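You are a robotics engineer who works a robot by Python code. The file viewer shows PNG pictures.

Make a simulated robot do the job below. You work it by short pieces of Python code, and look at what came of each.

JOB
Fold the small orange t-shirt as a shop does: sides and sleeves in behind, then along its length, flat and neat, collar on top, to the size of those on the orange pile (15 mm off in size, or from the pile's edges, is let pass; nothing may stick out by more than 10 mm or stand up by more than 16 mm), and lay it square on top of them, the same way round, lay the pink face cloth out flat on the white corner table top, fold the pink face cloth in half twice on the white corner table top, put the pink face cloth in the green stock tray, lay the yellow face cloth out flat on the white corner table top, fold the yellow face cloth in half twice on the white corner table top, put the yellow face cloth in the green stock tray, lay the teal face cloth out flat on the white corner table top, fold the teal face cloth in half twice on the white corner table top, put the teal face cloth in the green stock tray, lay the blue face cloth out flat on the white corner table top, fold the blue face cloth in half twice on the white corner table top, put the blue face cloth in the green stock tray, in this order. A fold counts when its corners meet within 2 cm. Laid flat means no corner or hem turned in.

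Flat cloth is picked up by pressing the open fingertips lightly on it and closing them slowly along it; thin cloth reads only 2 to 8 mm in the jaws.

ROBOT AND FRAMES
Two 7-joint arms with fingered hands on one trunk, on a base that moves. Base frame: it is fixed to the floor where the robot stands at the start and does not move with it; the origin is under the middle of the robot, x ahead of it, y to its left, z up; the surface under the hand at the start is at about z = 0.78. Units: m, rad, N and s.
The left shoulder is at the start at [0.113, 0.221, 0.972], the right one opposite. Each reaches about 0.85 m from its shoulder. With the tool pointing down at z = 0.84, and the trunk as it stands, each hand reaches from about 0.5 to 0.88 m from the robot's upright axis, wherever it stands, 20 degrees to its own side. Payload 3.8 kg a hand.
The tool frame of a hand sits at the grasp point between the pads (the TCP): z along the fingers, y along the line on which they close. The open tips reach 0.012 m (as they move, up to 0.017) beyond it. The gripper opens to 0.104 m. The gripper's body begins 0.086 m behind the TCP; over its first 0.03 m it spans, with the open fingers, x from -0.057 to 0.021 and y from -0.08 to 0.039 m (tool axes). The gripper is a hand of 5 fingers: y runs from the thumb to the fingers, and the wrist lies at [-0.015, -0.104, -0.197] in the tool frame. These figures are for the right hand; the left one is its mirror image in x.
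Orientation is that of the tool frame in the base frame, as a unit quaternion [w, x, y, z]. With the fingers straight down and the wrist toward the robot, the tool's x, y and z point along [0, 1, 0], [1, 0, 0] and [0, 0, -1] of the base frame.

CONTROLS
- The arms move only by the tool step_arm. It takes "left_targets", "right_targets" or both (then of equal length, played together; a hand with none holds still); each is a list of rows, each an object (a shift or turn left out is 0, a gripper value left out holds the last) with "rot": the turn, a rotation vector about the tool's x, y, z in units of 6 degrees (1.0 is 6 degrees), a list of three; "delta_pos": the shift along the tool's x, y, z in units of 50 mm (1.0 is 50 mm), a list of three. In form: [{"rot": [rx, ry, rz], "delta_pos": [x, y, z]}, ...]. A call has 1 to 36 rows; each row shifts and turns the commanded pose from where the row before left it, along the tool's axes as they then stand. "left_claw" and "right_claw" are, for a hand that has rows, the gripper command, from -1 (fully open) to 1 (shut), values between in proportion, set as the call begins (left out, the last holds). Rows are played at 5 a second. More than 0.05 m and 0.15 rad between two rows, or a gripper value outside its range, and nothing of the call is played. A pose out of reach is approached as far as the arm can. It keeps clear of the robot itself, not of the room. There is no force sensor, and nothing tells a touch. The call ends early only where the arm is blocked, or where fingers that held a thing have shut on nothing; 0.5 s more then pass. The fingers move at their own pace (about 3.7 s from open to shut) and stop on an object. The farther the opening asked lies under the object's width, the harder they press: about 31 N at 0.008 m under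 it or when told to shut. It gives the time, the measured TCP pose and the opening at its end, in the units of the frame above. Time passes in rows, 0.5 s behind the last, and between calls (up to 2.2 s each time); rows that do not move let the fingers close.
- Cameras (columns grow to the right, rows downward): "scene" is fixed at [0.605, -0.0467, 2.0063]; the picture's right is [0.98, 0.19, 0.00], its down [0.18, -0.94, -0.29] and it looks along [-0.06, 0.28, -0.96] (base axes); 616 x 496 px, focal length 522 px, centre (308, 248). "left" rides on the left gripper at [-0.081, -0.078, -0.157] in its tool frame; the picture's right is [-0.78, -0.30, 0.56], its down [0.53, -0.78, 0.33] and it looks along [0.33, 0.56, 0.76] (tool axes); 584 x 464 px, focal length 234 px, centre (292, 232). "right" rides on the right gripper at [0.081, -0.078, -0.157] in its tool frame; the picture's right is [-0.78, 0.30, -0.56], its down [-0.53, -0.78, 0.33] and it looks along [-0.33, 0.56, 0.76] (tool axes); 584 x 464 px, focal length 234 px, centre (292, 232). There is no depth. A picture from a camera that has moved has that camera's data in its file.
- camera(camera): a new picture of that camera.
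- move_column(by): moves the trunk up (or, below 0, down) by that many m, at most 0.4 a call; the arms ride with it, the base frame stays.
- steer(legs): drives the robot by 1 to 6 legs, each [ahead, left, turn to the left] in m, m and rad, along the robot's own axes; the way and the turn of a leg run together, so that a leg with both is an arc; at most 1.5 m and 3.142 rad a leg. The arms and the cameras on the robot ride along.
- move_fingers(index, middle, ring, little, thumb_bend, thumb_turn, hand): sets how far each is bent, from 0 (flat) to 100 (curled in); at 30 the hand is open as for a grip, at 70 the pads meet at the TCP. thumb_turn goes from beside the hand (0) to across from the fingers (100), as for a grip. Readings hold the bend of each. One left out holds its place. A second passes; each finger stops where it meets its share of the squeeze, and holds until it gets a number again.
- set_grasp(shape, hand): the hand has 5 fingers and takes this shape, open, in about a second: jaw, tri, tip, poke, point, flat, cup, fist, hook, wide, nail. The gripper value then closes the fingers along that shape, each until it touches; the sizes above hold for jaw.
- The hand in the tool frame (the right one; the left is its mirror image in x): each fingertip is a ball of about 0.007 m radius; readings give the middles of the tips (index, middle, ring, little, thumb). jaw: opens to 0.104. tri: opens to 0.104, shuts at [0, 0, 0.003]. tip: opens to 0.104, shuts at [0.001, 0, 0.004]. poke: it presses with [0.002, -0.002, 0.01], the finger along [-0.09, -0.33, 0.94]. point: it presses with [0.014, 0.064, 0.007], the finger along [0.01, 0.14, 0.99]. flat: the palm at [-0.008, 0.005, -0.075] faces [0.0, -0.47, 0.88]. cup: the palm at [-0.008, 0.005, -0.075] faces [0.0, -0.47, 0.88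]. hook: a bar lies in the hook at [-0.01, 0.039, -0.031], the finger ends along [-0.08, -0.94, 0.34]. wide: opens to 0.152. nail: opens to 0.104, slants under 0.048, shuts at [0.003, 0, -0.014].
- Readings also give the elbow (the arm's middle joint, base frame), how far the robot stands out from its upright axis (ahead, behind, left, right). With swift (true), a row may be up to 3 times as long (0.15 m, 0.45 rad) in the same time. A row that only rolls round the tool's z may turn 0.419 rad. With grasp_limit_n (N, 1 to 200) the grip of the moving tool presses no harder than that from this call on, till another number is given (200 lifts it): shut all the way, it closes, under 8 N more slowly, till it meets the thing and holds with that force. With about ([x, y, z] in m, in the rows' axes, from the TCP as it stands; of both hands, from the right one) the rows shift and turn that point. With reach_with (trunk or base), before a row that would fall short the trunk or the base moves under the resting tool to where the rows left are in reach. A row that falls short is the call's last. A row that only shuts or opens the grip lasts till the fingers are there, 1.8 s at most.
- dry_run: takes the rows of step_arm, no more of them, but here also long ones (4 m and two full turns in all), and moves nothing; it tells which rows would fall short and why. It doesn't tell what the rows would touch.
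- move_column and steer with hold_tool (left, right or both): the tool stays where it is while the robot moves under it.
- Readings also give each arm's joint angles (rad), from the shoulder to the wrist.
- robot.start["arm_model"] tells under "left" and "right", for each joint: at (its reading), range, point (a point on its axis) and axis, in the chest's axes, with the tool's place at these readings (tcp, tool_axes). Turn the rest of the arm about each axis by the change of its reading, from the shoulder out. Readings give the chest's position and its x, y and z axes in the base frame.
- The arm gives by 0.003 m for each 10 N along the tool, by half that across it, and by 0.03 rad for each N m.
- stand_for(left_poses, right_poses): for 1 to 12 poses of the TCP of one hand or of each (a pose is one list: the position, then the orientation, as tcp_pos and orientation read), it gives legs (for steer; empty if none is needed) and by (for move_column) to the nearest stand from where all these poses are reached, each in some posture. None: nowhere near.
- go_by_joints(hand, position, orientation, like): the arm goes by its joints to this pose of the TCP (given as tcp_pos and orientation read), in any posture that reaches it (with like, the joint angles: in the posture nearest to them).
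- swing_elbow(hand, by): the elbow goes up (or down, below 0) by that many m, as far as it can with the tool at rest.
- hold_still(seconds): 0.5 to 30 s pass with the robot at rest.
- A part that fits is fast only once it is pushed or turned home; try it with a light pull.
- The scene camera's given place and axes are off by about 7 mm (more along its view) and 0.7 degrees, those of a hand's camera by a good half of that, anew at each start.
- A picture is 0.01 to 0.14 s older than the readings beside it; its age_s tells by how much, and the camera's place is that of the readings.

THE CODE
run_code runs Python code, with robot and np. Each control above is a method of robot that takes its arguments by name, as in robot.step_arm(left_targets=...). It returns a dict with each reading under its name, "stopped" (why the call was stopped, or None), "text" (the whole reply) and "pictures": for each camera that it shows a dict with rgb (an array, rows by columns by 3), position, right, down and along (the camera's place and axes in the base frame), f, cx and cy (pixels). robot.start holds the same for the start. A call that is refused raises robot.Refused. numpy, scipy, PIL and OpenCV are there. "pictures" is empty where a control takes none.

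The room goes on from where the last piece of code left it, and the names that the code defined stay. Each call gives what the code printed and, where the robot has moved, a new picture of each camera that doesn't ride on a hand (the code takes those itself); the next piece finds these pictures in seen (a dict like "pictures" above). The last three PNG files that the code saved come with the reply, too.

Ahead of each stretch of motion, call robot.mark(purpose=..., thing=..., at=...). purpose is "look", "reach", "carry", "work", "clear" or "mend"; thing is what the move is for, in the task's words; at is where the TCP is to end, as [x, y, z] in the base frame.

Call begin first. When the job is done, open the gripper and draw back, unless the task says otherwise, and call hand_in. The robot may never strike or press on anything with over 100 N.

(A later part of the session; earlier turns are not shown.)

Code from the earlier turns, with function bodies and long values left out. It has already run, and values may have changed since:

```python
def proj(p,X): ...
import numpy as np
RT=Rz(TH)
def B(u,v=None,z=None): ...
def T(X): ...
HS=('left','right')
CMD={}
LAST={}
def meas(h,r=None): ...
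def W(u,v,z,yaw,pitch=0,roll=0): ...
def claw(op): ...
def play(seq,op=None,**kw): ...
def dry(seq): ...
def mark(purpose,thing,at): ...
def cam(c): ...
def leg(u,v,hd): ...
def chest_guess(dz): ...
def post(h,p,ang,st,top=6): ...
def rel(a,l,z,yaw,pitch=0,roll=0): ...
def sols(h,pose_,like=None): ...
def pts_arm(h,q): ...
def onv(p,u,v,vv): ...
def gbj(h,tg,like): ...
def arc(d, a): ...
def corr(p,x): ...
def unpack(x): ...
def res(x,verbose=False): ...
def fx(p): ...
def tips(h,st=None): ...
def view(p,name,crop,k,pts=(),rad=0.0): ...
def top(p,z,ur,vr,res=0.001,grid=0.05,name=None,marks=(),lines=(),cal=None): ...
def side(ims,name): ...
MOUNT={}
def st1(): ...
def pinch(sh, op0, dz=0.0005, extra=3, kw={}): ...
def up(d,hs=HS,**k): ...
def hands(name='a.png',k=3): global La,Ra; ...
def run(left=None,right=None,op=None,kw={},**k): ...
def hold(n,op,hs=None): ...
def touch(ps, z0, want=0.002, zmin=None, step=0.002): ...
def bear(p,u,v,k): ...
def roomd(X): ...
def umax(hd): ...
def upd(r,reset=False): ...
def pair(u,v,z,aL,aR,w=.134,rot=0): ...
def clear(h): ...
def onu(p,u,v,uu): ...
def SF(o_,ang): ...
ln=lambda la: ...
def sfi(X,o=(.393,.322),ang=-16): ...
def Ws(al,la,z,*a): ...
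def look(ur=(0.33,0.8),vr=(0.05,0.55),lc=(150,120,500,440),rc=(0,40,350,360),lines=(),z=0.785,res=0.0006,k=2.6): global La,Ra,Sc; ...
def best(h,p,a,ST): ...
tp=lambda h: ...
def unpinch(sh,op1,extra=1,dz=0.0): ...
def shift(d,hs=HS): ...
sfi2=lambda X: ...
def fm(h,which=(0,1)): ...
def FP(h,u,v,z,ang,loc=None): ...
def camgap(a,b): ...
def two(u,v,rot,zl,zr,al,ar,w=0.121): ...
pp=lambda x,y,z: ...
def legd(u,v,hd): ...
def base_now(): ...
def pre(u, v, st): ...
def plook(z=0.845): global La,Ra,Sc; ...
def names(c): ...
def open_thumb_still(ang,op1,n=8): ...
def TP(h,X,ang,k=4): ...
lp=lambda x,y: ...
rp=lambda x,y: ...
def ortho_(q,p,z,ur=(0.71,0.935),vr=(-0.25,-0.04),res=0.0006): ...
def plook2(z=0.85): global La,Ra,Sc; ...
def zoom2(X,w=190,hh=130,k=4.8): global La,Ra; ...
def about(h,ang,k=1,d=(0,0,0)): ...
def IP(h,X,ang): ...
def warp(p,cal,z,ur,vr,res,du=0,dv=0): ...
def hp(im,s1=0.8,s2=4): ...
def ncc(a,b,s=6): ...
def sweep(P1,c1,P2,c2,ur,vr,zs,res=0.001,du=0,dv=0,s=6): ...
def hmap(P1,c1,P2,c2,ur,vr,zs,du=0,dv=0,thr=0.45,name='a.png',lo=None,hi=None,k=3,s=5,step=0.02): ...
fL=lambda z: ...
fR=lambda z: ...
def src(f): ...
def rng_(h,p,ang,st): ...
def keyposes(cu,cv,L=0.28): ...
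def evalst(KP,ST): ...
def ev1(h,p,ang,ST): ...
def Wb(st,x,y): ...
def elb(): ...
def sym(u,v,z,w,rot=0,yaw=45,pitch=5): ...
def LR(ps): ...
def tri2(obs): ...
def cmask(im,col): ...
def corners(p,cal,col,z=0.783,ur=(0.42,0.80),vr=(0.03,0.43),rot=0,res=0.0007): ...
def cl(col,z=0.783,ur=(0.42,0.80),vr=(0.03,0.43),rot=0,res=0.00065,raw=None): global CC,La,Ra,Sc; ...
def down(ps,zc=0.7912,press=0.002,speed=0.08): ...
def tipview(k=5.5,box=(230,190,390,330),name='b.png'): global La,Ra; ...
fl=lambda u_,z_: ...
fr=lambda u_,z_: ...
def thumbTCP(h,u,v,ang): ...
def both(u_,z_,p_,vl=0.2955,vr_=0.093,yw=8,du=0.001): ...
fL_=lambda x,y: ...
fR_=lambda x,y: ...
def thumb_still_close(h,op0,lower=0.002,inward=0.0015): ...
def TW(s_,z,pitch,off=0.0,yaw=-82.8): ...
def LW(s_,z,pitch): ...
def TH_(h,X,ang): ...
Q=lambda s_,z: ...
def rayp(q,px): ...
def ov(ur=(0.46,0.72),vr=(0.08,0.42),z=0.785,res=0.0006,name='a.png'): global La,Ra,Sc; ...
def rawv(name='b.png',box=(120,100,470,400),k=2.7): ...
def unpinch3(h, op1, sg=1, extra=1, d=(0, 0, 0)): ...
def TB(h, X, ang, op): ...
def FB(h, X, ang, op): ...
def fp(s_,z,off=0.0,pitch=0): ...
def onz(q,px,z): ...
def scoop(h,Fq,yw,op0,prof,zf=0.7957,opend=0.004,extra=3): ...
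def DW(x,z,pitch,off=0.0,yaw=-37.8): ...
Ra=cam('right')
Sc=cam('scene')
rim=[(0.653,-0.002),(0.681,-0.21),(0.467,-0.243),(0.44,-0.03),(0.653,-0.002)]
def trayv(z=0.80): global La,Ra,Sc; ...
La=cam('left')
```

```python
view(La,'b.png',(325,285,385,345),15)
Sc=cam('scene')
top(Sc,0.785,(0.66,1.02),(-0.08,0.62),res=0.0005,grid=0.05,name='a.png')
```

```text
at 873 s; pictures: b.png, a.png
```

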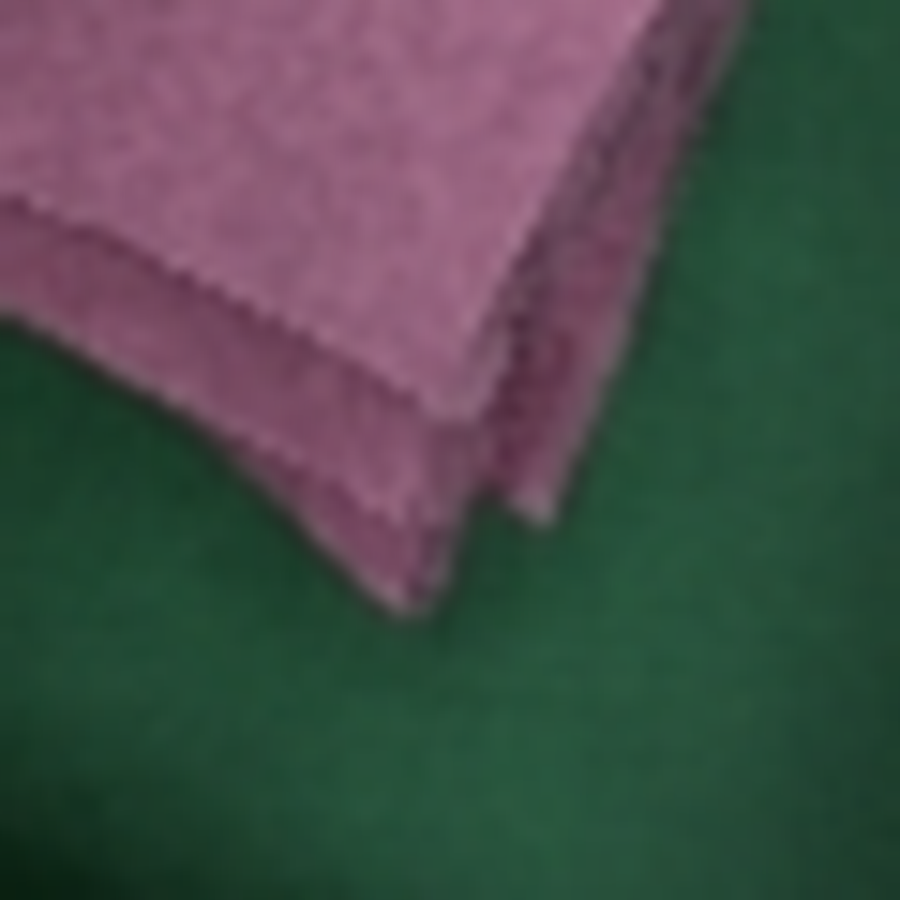

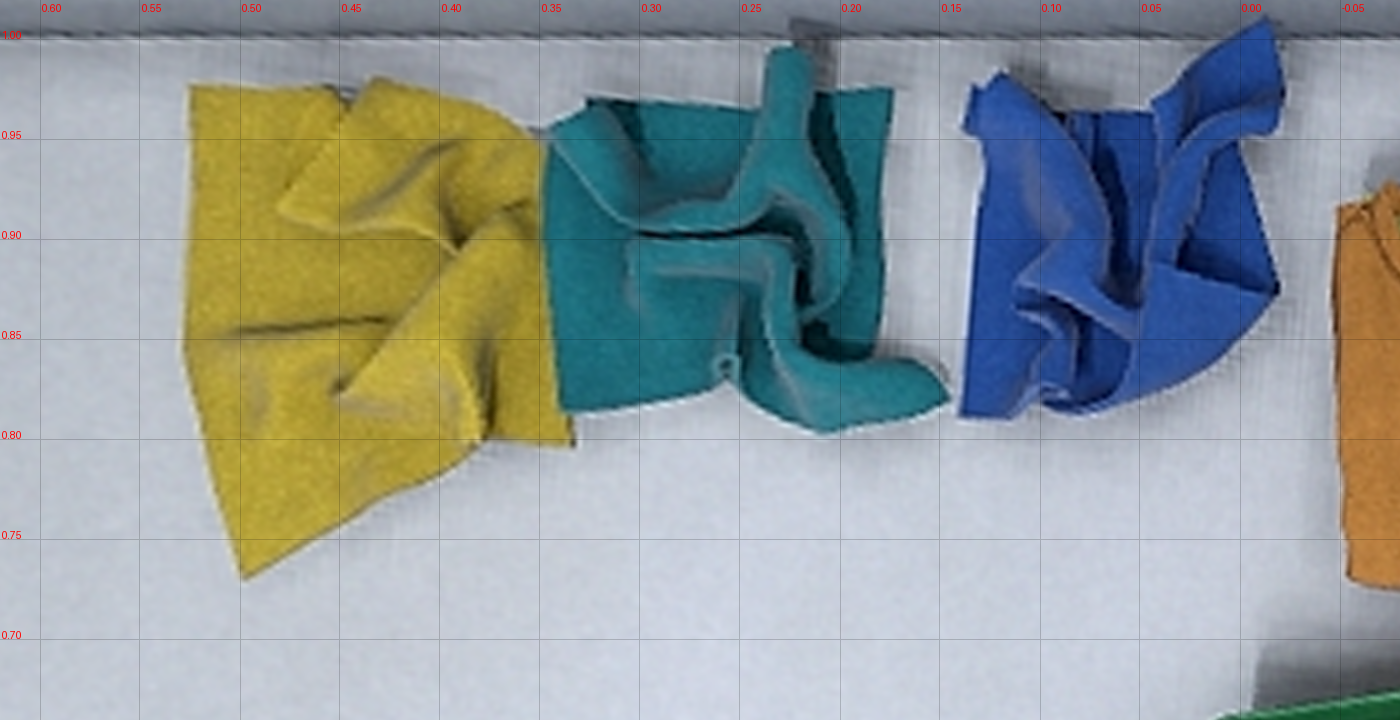

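```python
qL=corr(La,MOUNT['left'])
for nm,px,z in (('4',(452,395),0.801),('3',(415,515),0.7965),('2',(405,603),0.792),('1',(535,512),0.787)):
    print(nm,onz(qL,(325+px[0]/15,285+px[1]/15),z).round(4))
for st in ((0.12,0.20,20,0.17),(0.12,0.17,20,0.17),(0.13,0.2,15,0.17)):
    print(st)
    print(rng_('left',(0.755,0.485,0.795),(-35,0,0),st));print(rng_('right',(0.818,0.36,0.795),(45,0,0),st));print(rng_('right',(0.818,0.36,0.795),(35,10,0),st))
```

```text
4 [ 0.4997 -0.0715  0.801 ]
3 [ 0.5001 -0.0619  0.7965]
2 [ 0.4996 -0.055   0.792 ]
1 [ 0.4949 -0.0649  0.787 ]
(0.12, 0.2, 20, 0.17)
l (0.755, 0.485, 0.795) (-35, 0, 0) NONE slack -0.007
r (0.818, 0.36, 0.795) (45, 0, 0) slack 0.016 n 36 bestsc 0.13 elb u 0.45..0.52 v 0.07..0.17 z 1.02..1.14 clear 0.11..0.16
r (0.818, 0.36, 0.795) (35, 10, 0) slack 0.046 n 46 bestsc 0.37 elb u 0.41..0.53 v 0.03..0.16 z 0.97..1.16 clear 0.05..0.14
(0.12, 0.17, 20, 0.17)
l (0.755, 0.485, 0.795) (-35, 0, 0) NONE slack -0.014
r (0.818, 0.36, 0.795) (45, 0, 0) slack 0.002 n 64 bestsc 0.02 elb u 0.47..0.50 v 0.09..0.14 z 1.06..1.11 clear 0.14..0.16
r (0.818, 0.36, 0.795) (35, 10, 0) slack 0.032 n 46 bestsc 0.26 elb u 0.41..0.52 v 0.03..0.13 z 0.98..1.14 clear 0.06..0.14
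(0.13, 0.2, 15, 0.17)
l (0.755, 0.485, 0.795) (-35, 0, 0) slack 0.021 n 65 bestsc 0.17 elb u 0.35..0.41 v 0.42..0.57 z 1.01..1.14 clear 0.09..0.11
r (0.818, 0.36, 0.795) (45, 0, 0) slack 0.006 n 40 bestsc 0.05 elb u 0.46..0.50 v 0.09..0.15 z 1.05..1.12 clear 0.13..0.16
r (0.818, 0.36, 0.795) (35, 10, 0) slack 0.036 n 44 bestsc 0.29 elb u 0.41..0.52 v 0.03..0.14 z 0.98..1.15 clear 0.06..0.14
at 873 s; pictures: none, as the robot has not moved
```

```python
import re
def slack(h,P,A_,st):
    t=rng_(h,P,A_,st);m=re.search(r'slack (-?[\d.]+)',t);return float(m.group(1)),t
best=[]
for v in (0.14,0.17,0.19):
    for hd in (0,5,10,15,20):
        for tr in (0.17,0.08):
            st=(round(float(umax(hd)),3),v,hd,tr)
            a=slack('left',(0.768,0.482,0.79),(-25,0,0),st)[0];b=slack('right',(0.825,0.353,0.79),(33,0,0),st)[0]
            best.append((min(a,b),a,b,st))
for b_ in sorted(best,reverse=True)[:12]: print(b_)
print([b_ for b_ in sorted(best,reverse=True) if b_[3][3]==0.17][:6])
```

```text
(0.063, 0.081, 0.063, (0.131, 0.19, 15, 0.08))
(0.053, 0.053, 0.076, (0.123, 0.19, 20, 0.08))
(0.052, 0.076, 0.052, (0.131, 0.17, 15, 0.08))
(0.05, 0.108, 0.05, (0.14, 0.19, 10, 0.08))
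(0.049, 0.049, 0.066, (0.123, 0.17, 20, 0.08))
(0.041, 0.041, 0.049, (0.123, 0.14, 20, 0.08))
(0.039, 0.103, 0.039, (0.14, 0.17, 10, 0.08))
(0.038, 0.136, 0.038, (0.15, 0.19, 5, 0.08))
(0.036, 0.068, 0.036, (0.131, 0.14, 15, 0.08))
(0.027, 0.163, 0.027, (0.161, 0.19, 0, 0.08))
(0.027, 0.131, 0.027, (0.15, 0.17, 5, 0.08))
(0.022, 0.095, 0.022, (0.14, 0.14, 10, 0.08))
[(0.004, 0.02, 0.004, (0.131, 0.19, 15, 0.17)), (-0.005, 0.016, -0.005, (0.131, 0.17, 15, 0.17)), (-0.006, -0.006, 0.017, (0.123, 0.19, 20, 0.17)), (-0.007, 0.047, -0.007, (0.14, 0.19, 10, 0.17)), (-0.01, -0.01, 0.007, (0.123, 0.17, 20, 0.17)), (-0.017, 0.074, -0.017, (0.15, 0.19, 5, 0.17))]
at 873 s; pictures: none, as the robot has not moved
```

```python
def rel(P,A_,S,S0=None):
    # pose P,A_ as wanted from stand S, expressed for the present stand S0
    S0=S0 or base_now();a=np.radians(S0[2]-S[2]);d=np.array(P[:2])-np.array(S[:2])
    q=np.array(S0[:2])+np.array([[np.cos(a),-np.sin(a)],[np.sin(a),np.cos(a)]])@d
    return W(q[0],q[1],P[2],A_[0]+S0[2]-S[2],A_[1],A_[2])
SY=(0.128,0.185,15)
hl=rel((0.745,0.485,0.965),(-25,6,0),SY);hr=rel((0.795,0.338,0.965),(33,6,0),SY)
print(T(hl[0]),T(hr[0]),camgap(hl,hr))
mark('reach','yellow face cloth',W(0.768,0.482,0.79,-25,0,0))
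run(left=[W(0.55,-0.05,0.955,-40,0,0),W(0.63,0.03,0.975,-43,4,0),hl],right=[W(0.49,-0.28,1.015,32,10,0),W(0.60,-0.17,1.0,22,8,0),hr],speed=0.2,op={'left':0.04,'right':0.035})
elb()
d,a=leg(*SY);print(d,a)
r=upd(robot.steer(legs=[arc(d,a)]),True);print(base_now());elb()
print(T(CMD['left'][0]),T(CMD['right'][0]))
ov(ur=(0.68,1.0),vr=(0.22,0.58),z=0.783,res=0.0006)
```

```text
[0.7314173  0.07078884 0.965     ] [ 0.72839515 -0.08445247  0.965     ] 0.1071643228993791
l elbow [0.37  0.297 1.051] r elbow [ 0.34  -0.286  1.057]
[0.06265409 0.1923351  0.        ] 0.34732542185827064
(np.float64(0.12871145671904766), np.float64(0.1872121815194212), np.float64(15.038650480472878))
l elbow [0.326 0.577 1.051] r elbow [0.497 0.018 1.057]
[0.74592757 0.48645155 0.965     ] [0.79560548 0.33890967 0.9639    ]
at 879 s; pictures: scene, a.png
```

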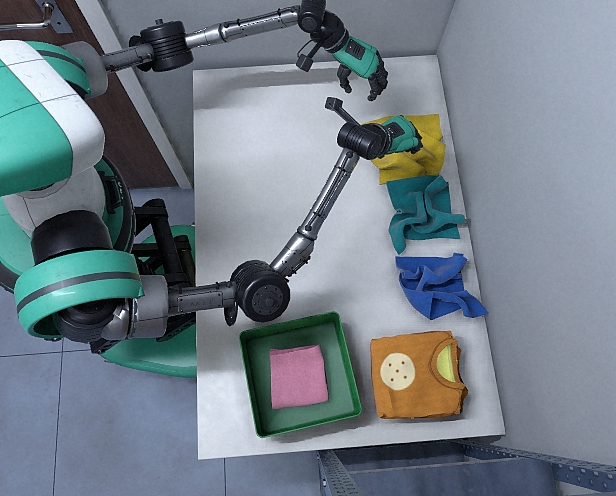

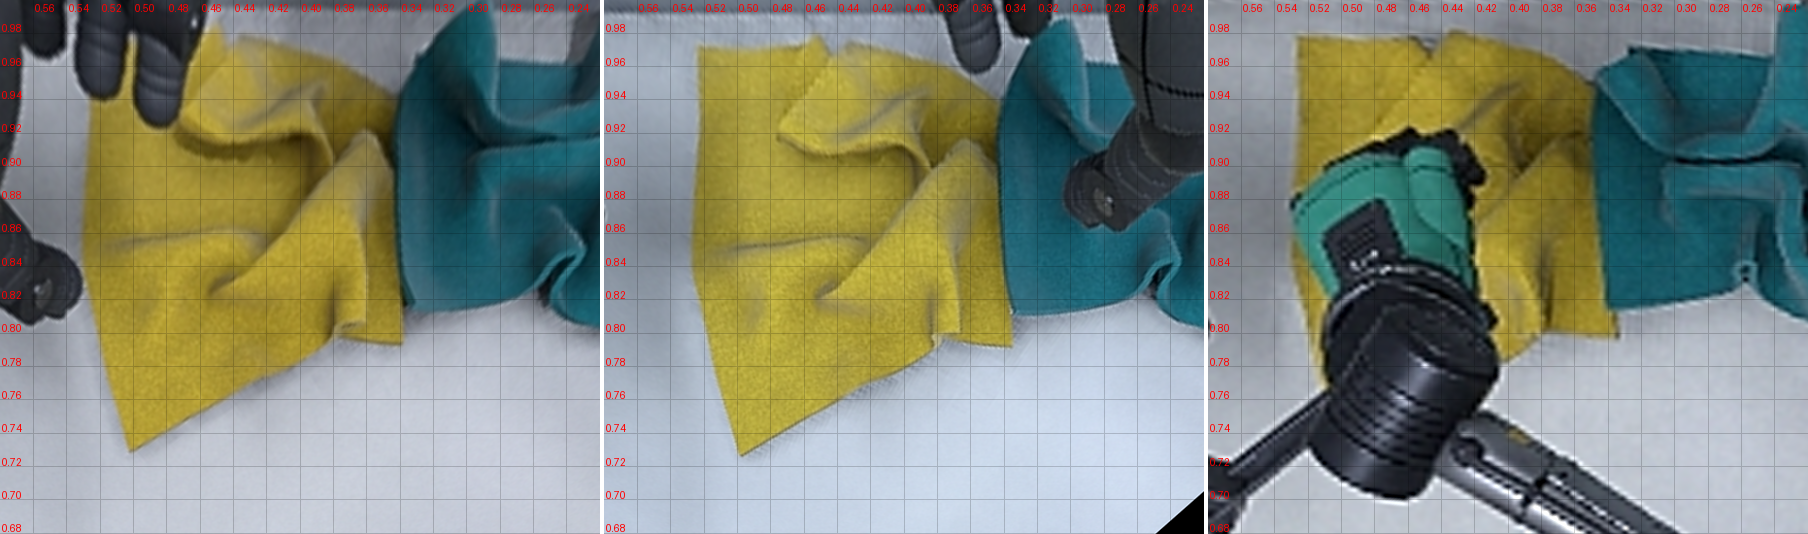

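```python
r=upd(robot.move_column(by=-0.06),True);elb();print(T(CMD['left'][0]),T(CMD['right'][0]),LAST['trunk travel left (down, up)'])
La=cam('left');Ra=cam('right')
qL=corr(La,MOUNT['left']);qR=corr(Ra,MOUNT['right'])
def around(p,q,X,w=60,k=7.5,name='b.png'):
    x,y=proj(q,B(np.array(X,float))).round().astype(int);b=(x-w,y-w,x+w,y+w);return view(p,name,b,k),b
(i1,b1),(i2,b2)=around(La,qL,(0.82,0.365,0.785)),around(Ra,qR,(0.82,0.365,0.785));side([i1,i2],'b.png');print(b1,b2)
ov(ur=(0.70,0.92),vr=(0.29,0.54),z=0.783,res=0.00042)
```

```text
l elbow [0.339 0.572 0.959] r elbow [0.494 0.042 0.952]
[0.74557371 0.48779497 0.907     ] [0.79562655 0.33973403 0.9051    ] [-0.186, 0.27]
(np.int64(309), np.int64(135), np.int64(429), np.int64(255)) (np.int64(175), np.int64(218), np.int64(295), np.int64(338))
at 880 s; pictures: scene, b.png, a.png
```

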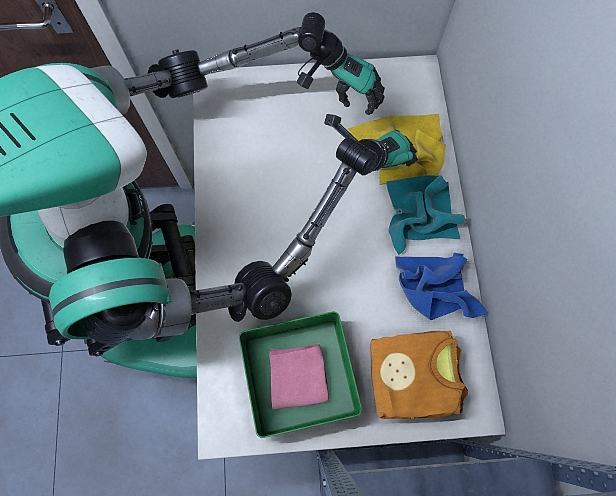

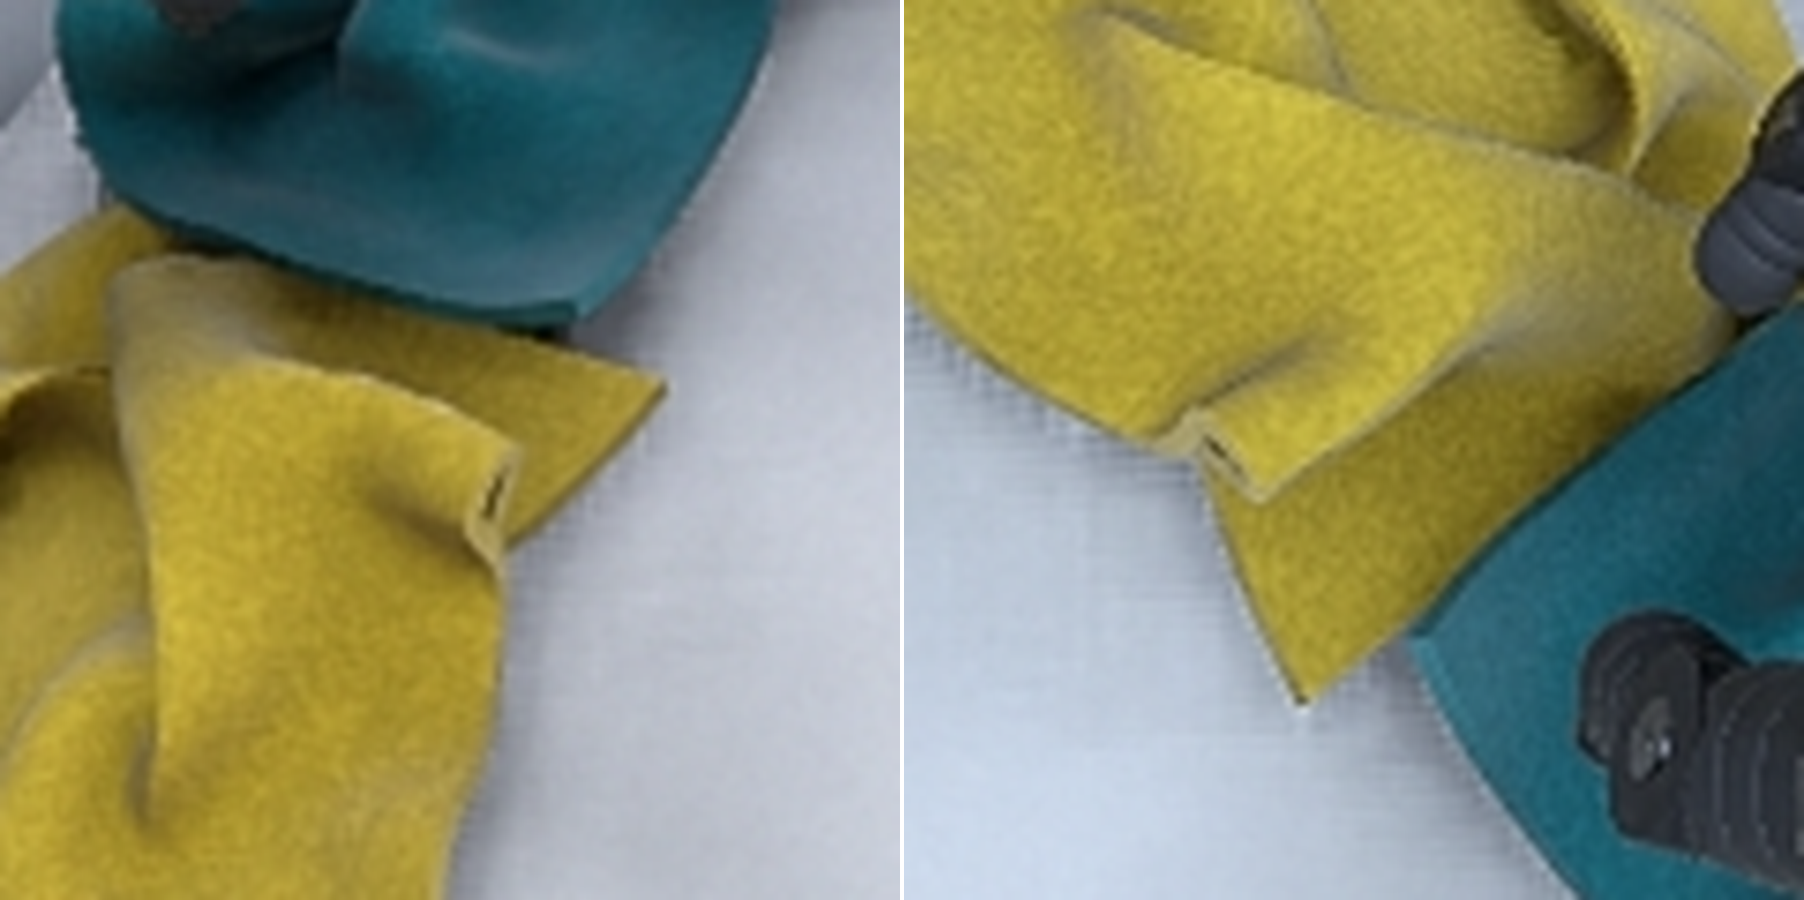

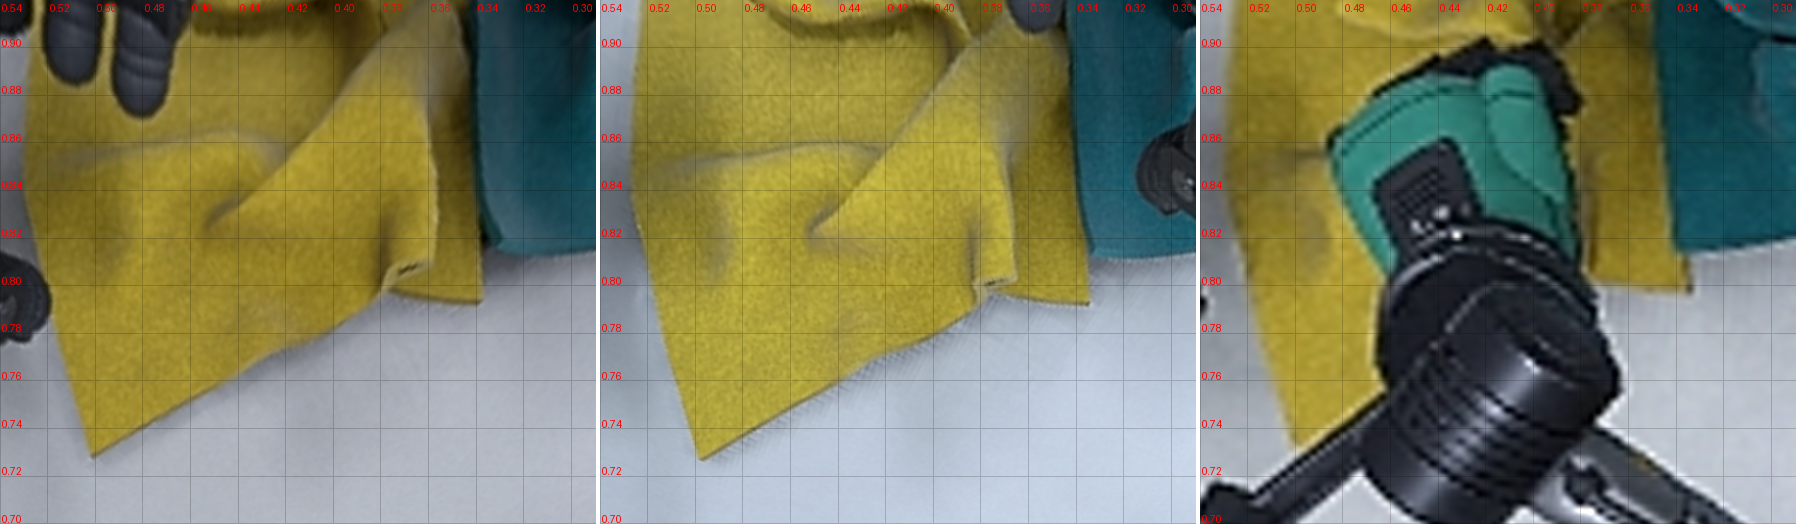

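```python
upd(robot.swing_elbow(hand='right',by=0.08));elb()
ERR={h:np.zeros(3) for h in HS}
aL=(-25,0,0);aR=(42,22,0)
tL=np.array([0.729,0.501])+0.015*np.array([np.cos(np.radians(-23)),np.sin(np.radians(-23))])
tR=np.array([0.7925,0.3355])+0.0145*np.array([np.cos(np.radians(45)),np.sin(np.radians(45))])
run(left=[TB('left',(tL[0],tL[1],0.84),(-25,2,0),0.04),TB('left',(tL[0],tL[1],0.803),aL,0.04)],right=[TB('right',(tR[0]-0.003,tR[1]-0.002,0.84),(39,17,0),0.035),TB('right',(tR[0],tR[1],0.80),aR,0.035)],speed=0.1)
st1();elb();print((tips('left')@RT).round(3),(tips('right')@RT).round(3),camgap(CMD['left'],CMD['right']))
ov(ur=(0.70,0.92),vr=(0.29,0.54),z=0.783,res=0.00042)
```

```text
l elbow [0.338 0.572 0.959] r elbow [ 0.531 -0.015  1.028]
l cz 0.8075 err [-0.7 -0.5 -3.1] op 0.0409 tipz [0.8008 0.8003 0.802 ] b [55.0, 55.0, 54.0, 54.0, 53.0, 100.0] | r cz 0.8135 err [-0.2 -1.  -1.1] op 0.0362 tipz [0.8174 0.8184 0.7996] b [57.0, 57.0, 56.0, 57.0, 56.0, 100.0]
l elbow [0.353 0.542 0.953] r elbow [ 0.509 -0.032  0.971]
[[0.789 0.466 0.801]
 [0.796 0.482 0.8  ]
 [0.804 0.496 0.804]
 [0.811 0.509 0.816]
 [0.741 0.495 0.802]] [[0.832 0.379 0.817]
 [0.844 0.368 0.818]
 [0.855 0.354 0.822]
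 [0.863 0.341 0.834]
 [0.801 0.343 0.8  ]] 0.1158596712809424
at 883 s; pictures: scene, a.png
```

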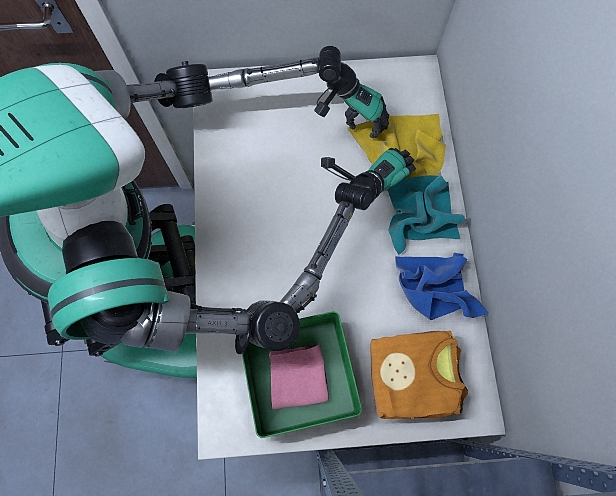

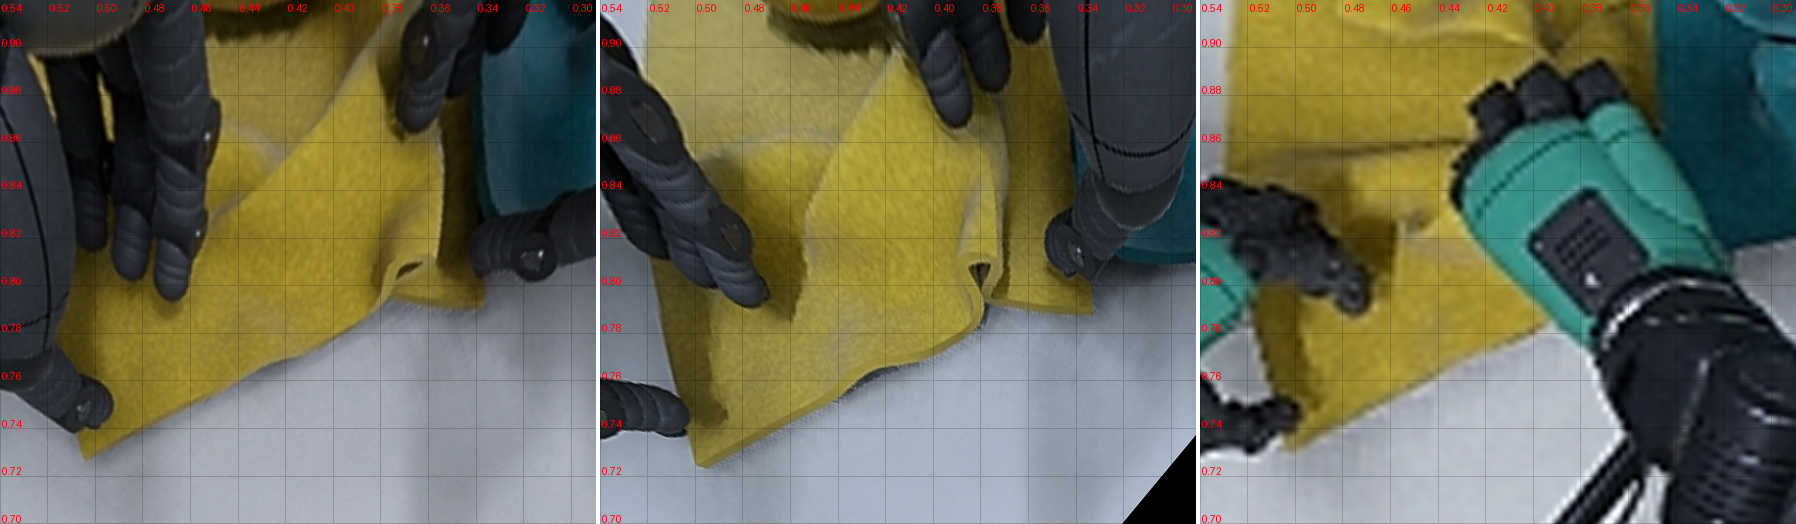

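```python
ERR={h:meas(h)[0]-CMD[h][0] for h in HS}
run(left=[TB('left',(tL[0]-0.001,tL[1]+0.001,0.7840),(-25,1,0),0.04)],right=[TB('right',(0.8005,0.3445,0.7842),aR,0.035)],speed=0.04)
st1();elb()
pinch({'left':1},0.04,kw=dict(grasp_limit_n=15));st1()
La=cam('left');i0=view(La,'c.png',(230,200,370,340),5)
mark('work','yellow face cloth',W(0.765,0.492,0.90,-27,5,0))
p=T(CMD['left'][0]);print(p)
run(left=[W(p[0]-0.004,p[1]+0.003,0.83,-26,2,0),W(p[0]-0.012,p[1]+0.012,0.885,-27,5,0)],speed=0.07);st1();elb()
ov(ur=(0.70,0.92),vr=(0.29,0.54),z=0.783,res=0.00042);rawv()
```

```text
l cz 0.7921 err [-0.6 -1.1 -1.4] op 0.0411 tipz [0.7875 0.7869 0.788 ] b [55.0, 55.0, 54.0, 54.0, 53.0, 100.0] | r cz 0.7989 err [-0.6 -0.3 -0.1] op 0.036 tipz [0.8038 0.8048 0.7865] b [57.0, 57.0, 56.0, 57.0, 56.0, 100.0]
l elbow [0.349 0.541 0.947] r elbow [ 0.505 -0.031  0.965]
l cz 0.7926 err [-1.  -0.7 -1.3] op 0.0 tipz [0.7886 0.7856 0.7874] b [71.0, 70.0, 72.0, 72.0, 70.0, 100.0] | r cz 0.7989 err [-1.5 -0.6 -1. ] op 0.0347 tipz [0.8029 0.804  0.7881] b [59.0, 58.0, 60.0, 60.0, 57.0, 100.0]
[0.78408625 0.47727486 0.79257926]
l cz 0.8850 err [-0.3 -1.1 -2.5] op 0.0 tipz [0.8784 0.8796 0.88  ] b [69.0, 72.0, 71.0, 71.0, 70.0, 100.0] | r cz 0.7989 err [-0.3 -0.5 -1. ] op 0.0258 tipz [0.8008 0.8016 0.789 ] b [62.0, 61.0, 65.0, 65.0, 60.0, 100.0]
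l elbow [0.357 0.555 0.97 ] r elbow [ 0.505 -0.031  0.965]
at 889 s; pictures: scene, c.png, a.png, b.png
```

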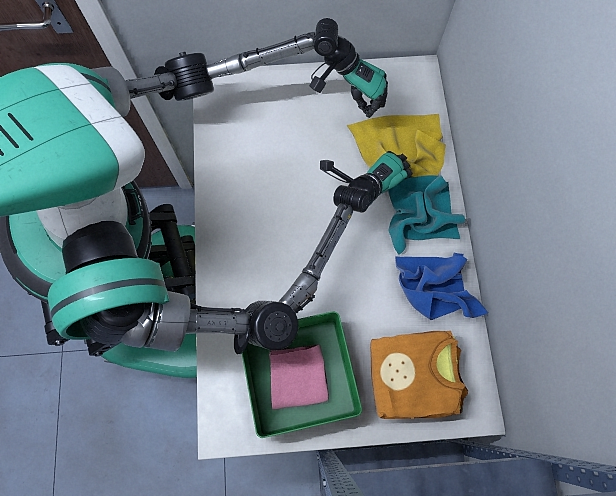

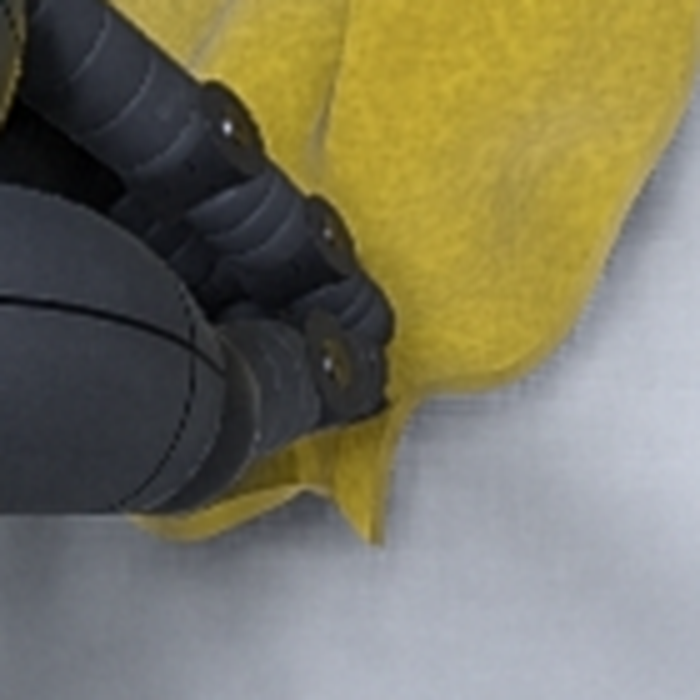

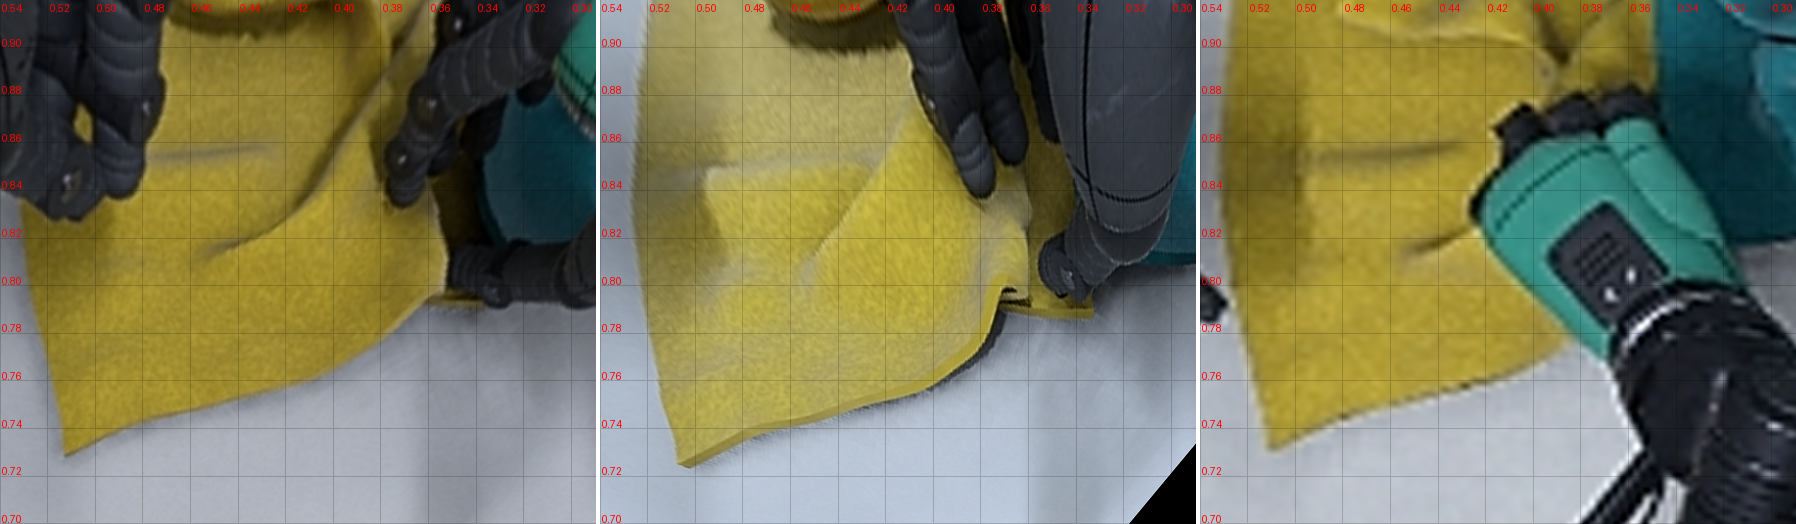

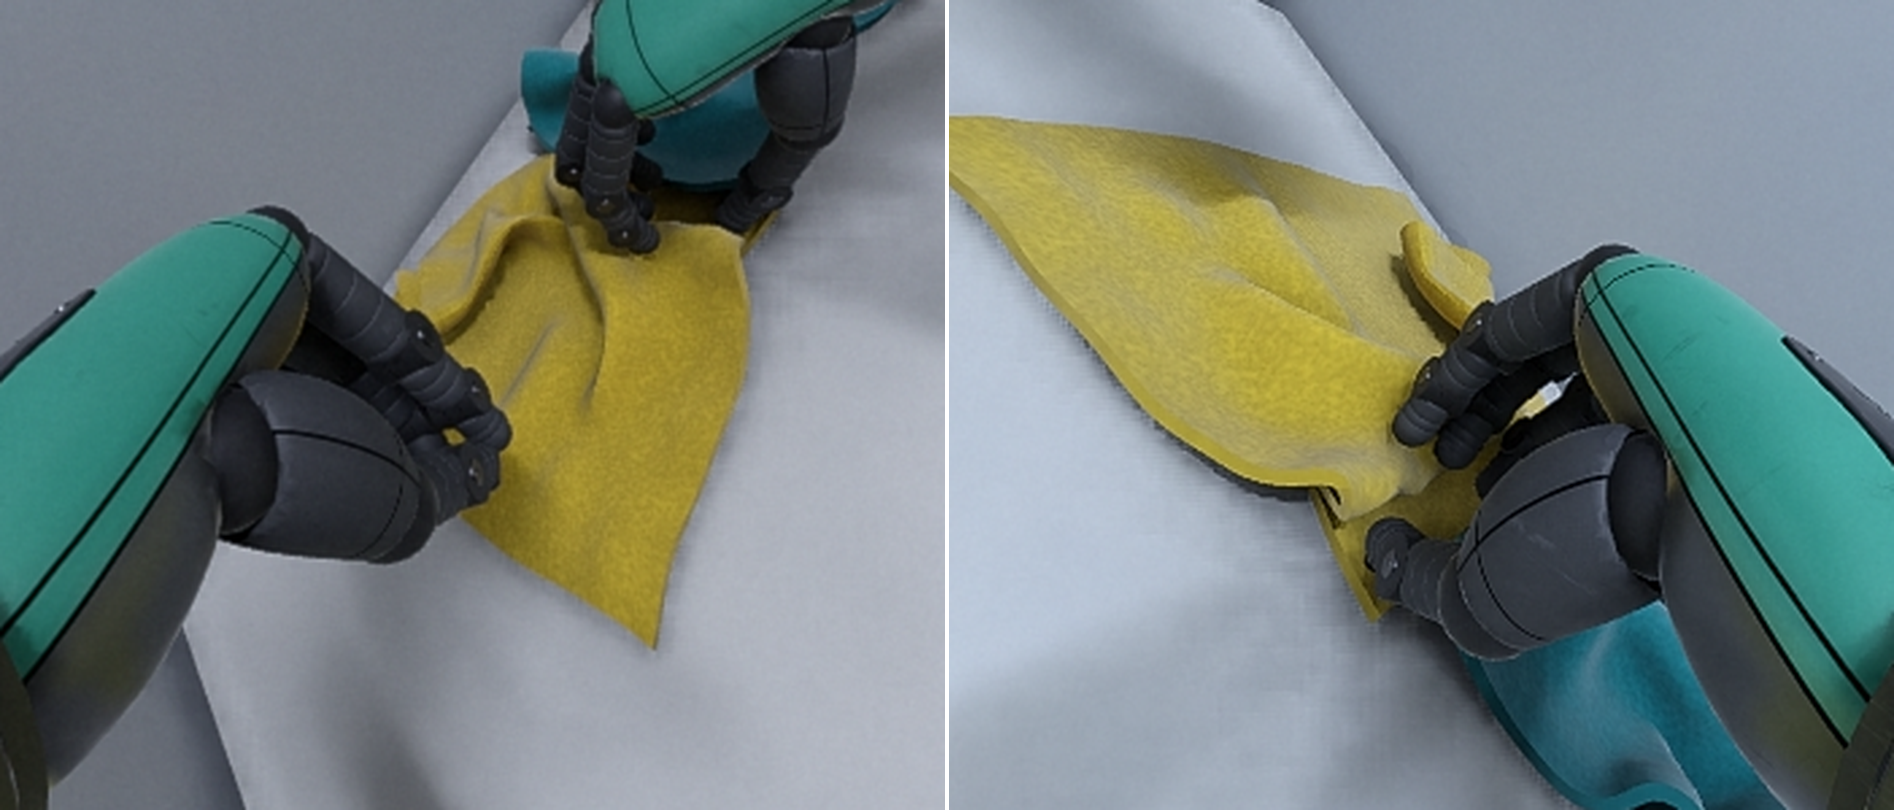

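```python
t_=tips('right')@RT;print(t_.round(3))
ERR={h:meas(h)[0]-CMD[h][0] for h in HS};ERR['right']=B(np.array([-0.0003,-0.0005,-0.0011]))
tip=np.array([0.728,0.5125]);bis=-27
tL=tip+0.016*np.array([np.cos(np.radians(bis)),np.sin(np.radians(bis))])
aL=(bis,-1,0);aR=(42,26,0)
mark('mend','yellow face cloth',TB('left',(tL[0],tL[1],0.784),aL,0.04))
run(left=[TB('left',(tL[0]+0.008,tL[1]-0.004,0.86),(bis,3,0),0.04),TB('left',(tL[0],tL[1],0.82),aL,0.04),TB('left',(tL[0],tL[1],0.80),aL,0.04)],
    right=[TB('right',(t_[4][0],t_[4][1],0.7855),(42,24,0),0.032),TB('right',(t_[4][0],t_[4][1],0.785),aR,0.04),TB('right',(t_[4][0],t_[4][1],0.7845),aR,0.04)],speed=0.07,op={'left':0.04,'right':0.04})
st1();ERR['left']=meas('left')[0]-CMD['left'][0]
run(left=[TB('left',(tL[0],tL[1],0.7828),aL,0.04)],speed=0.04);st1();elb()
print((tips('left')@RT).round(3),(tips('right')@RT).round(3))
tipview()
```

```text
[[0.825 0.377 0.801]
 [0.838 0.364 0.802]
 [0.845 0.348 0.802]
 [0.853 0.335 0.816]
 [0.804 0.348 0.789]]
l cz 0.8065 err [-0.7 -0.6 -2.8] op 0.0391 tipz [0.7971 0.7987 0.8011] b [54.0, 54.0, 55.0, 55.0, 55.0, 100.0] | r cz 0.8017 err [-0.3 -0.6 -0.8] op 0.0374 tipz [0.8085 0.8093 0.7879] b [56.0, 55.0, 58.0, 58.0, 57.0, 100.0]
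l cz 0.7896 err [ 0.6 -1.   0.2] op 0.04 tipz [0.786  0.7855 0.7871] b [55.0, 55.0, 55.0, 55.0, 55.0, 100.0] | r cz 0.8017 err [-0.4 -0.4 -0.6] op 0.0319 tipz [0.8081 0.8073 0.7903] b [59.0, 58.0, 63.0, 62.0, 57.0, 100.0]
l elbow [0.357 0.538 0.955] r elbow [ 0.5   -0.032  0.956]
[[0.789 0.475 0.786]
 [0.798 0.49  0.785]
 [0.805 0.503 0.79 ]
 [0.813 0.517 0.802]
 [0.743 0.505 0.787]] [[0.834 0.382 0.808]
 [0.845 0.37  0.807]
 [0.851 0.353 0.808]
 [0.858 0.341 0.82 ]
 [0.808 0.35  0.79 ]]
at 892 s; pictures: scene, b.png
```

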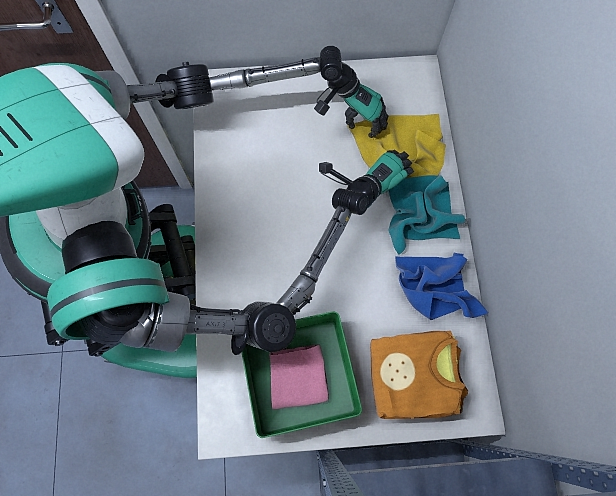

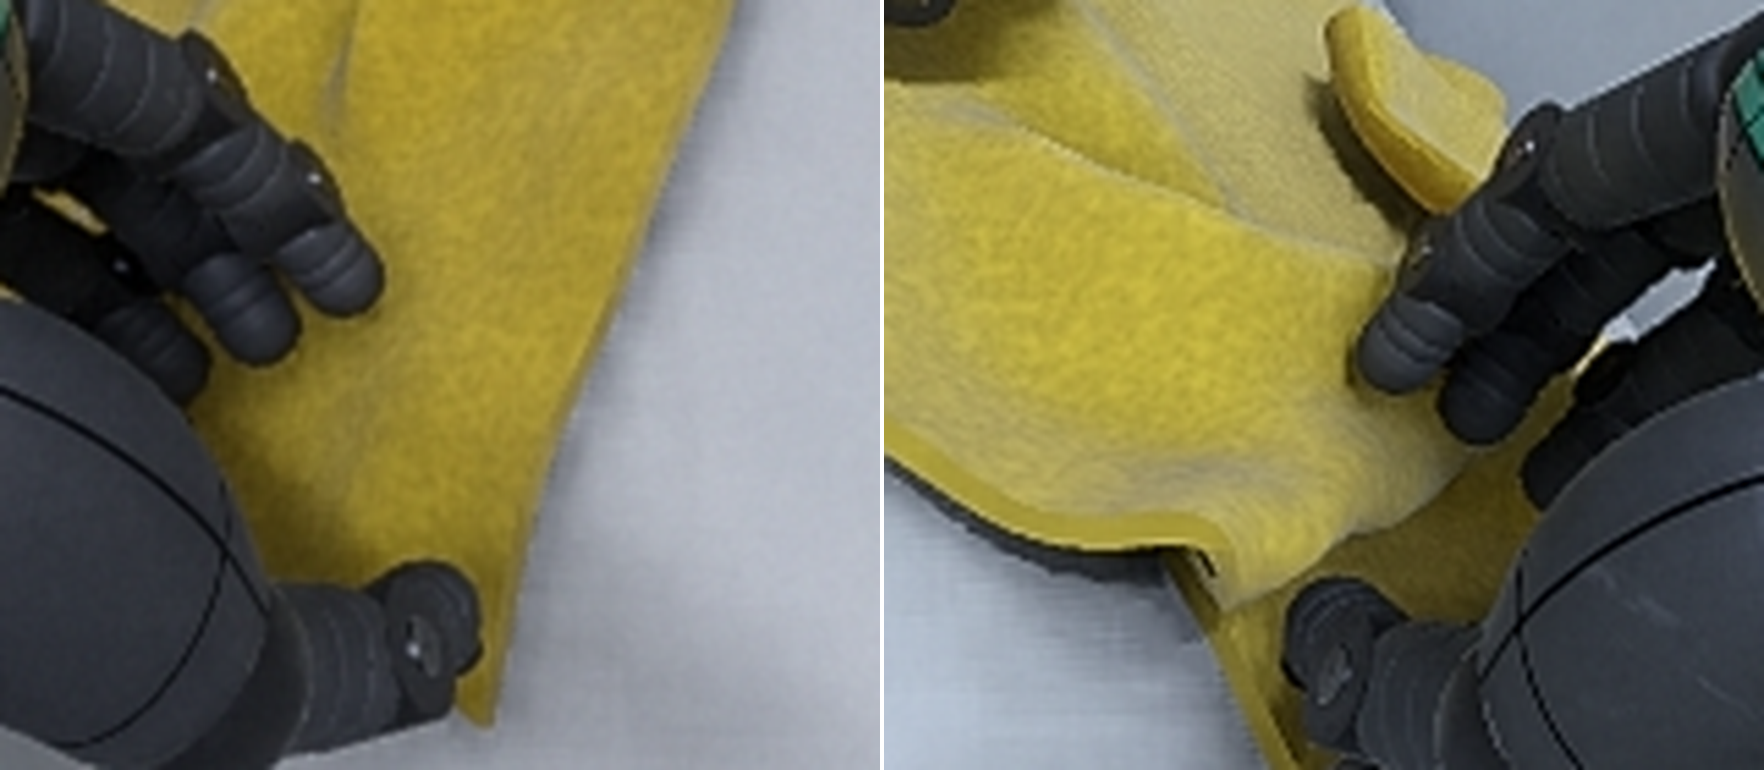

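```python
n=6
rows=[TB('right',(0.805-0.002*(i+1)/n,0.348-0.002*(i+1)/n,0.7865-0.003*(i+1)/n),(42,26-3*(i+1)/n,0),0.032+(0.065-0.032)*min(1,(i+1)/n)) for i in range(n)]
play({'right':rows+[rows[-1]]},{'right':0.065});st1()
pinch({'left':1},0.04,dz=0.0,kw=dict(grasp_limit_n=15));st1()
print((tips('left')@RT).round(3),(tips('right')@RT).round(3));elb()
tipview()
```

```text
l cz 0.7896 err [ 0.1 -1.2  0.2] op 0.0405 tipz [0.7849 0.7855 0.787 ] b [55.0, 55.0, 55.0, 55.0, 55.0, 100.0] | r cz 0.8044 err [-0.8 -0.1  2. ] op 0.0669 tipz [0.8181 0.8183 0.7867] b [45.0, 45.0, 45.0, 45.0, 43.0, 99.0]
l cz 0.7896 err [-0.4 -0.8 -0.1] op 0.0 tipz [0.7866 0.7854 0.7858] b [71.0, 71.0, 72.0, 72.0, 70.0, 100.0] | r cz 0.8044 err [-0.6 -0.2  0.7] op 0.0631 tipz [0.8169 0.8171 0.7872] b [45.0, 45.0, 45.0, 45.0, 47.0, 99.0]
[[0.779 0.479 0.787]
 [0.792 0.492 0.785]
 [0.796 0.508 0.789]
 [0.804 0.52  0.803]
 [0.778 0.488 0.786]] [[0.853 0.4   0.817]
 [0.864 0.387 0.817]
 [0.875 0.374 0.821]
 [0.882 0.361 0.832]
 [0.802 0.346 0.787]]
l elbow [0.372 0.525 0.969] r elbow [ 0.509 -0.017  0.969]
at 896 s; pictures: scene, b.png
```

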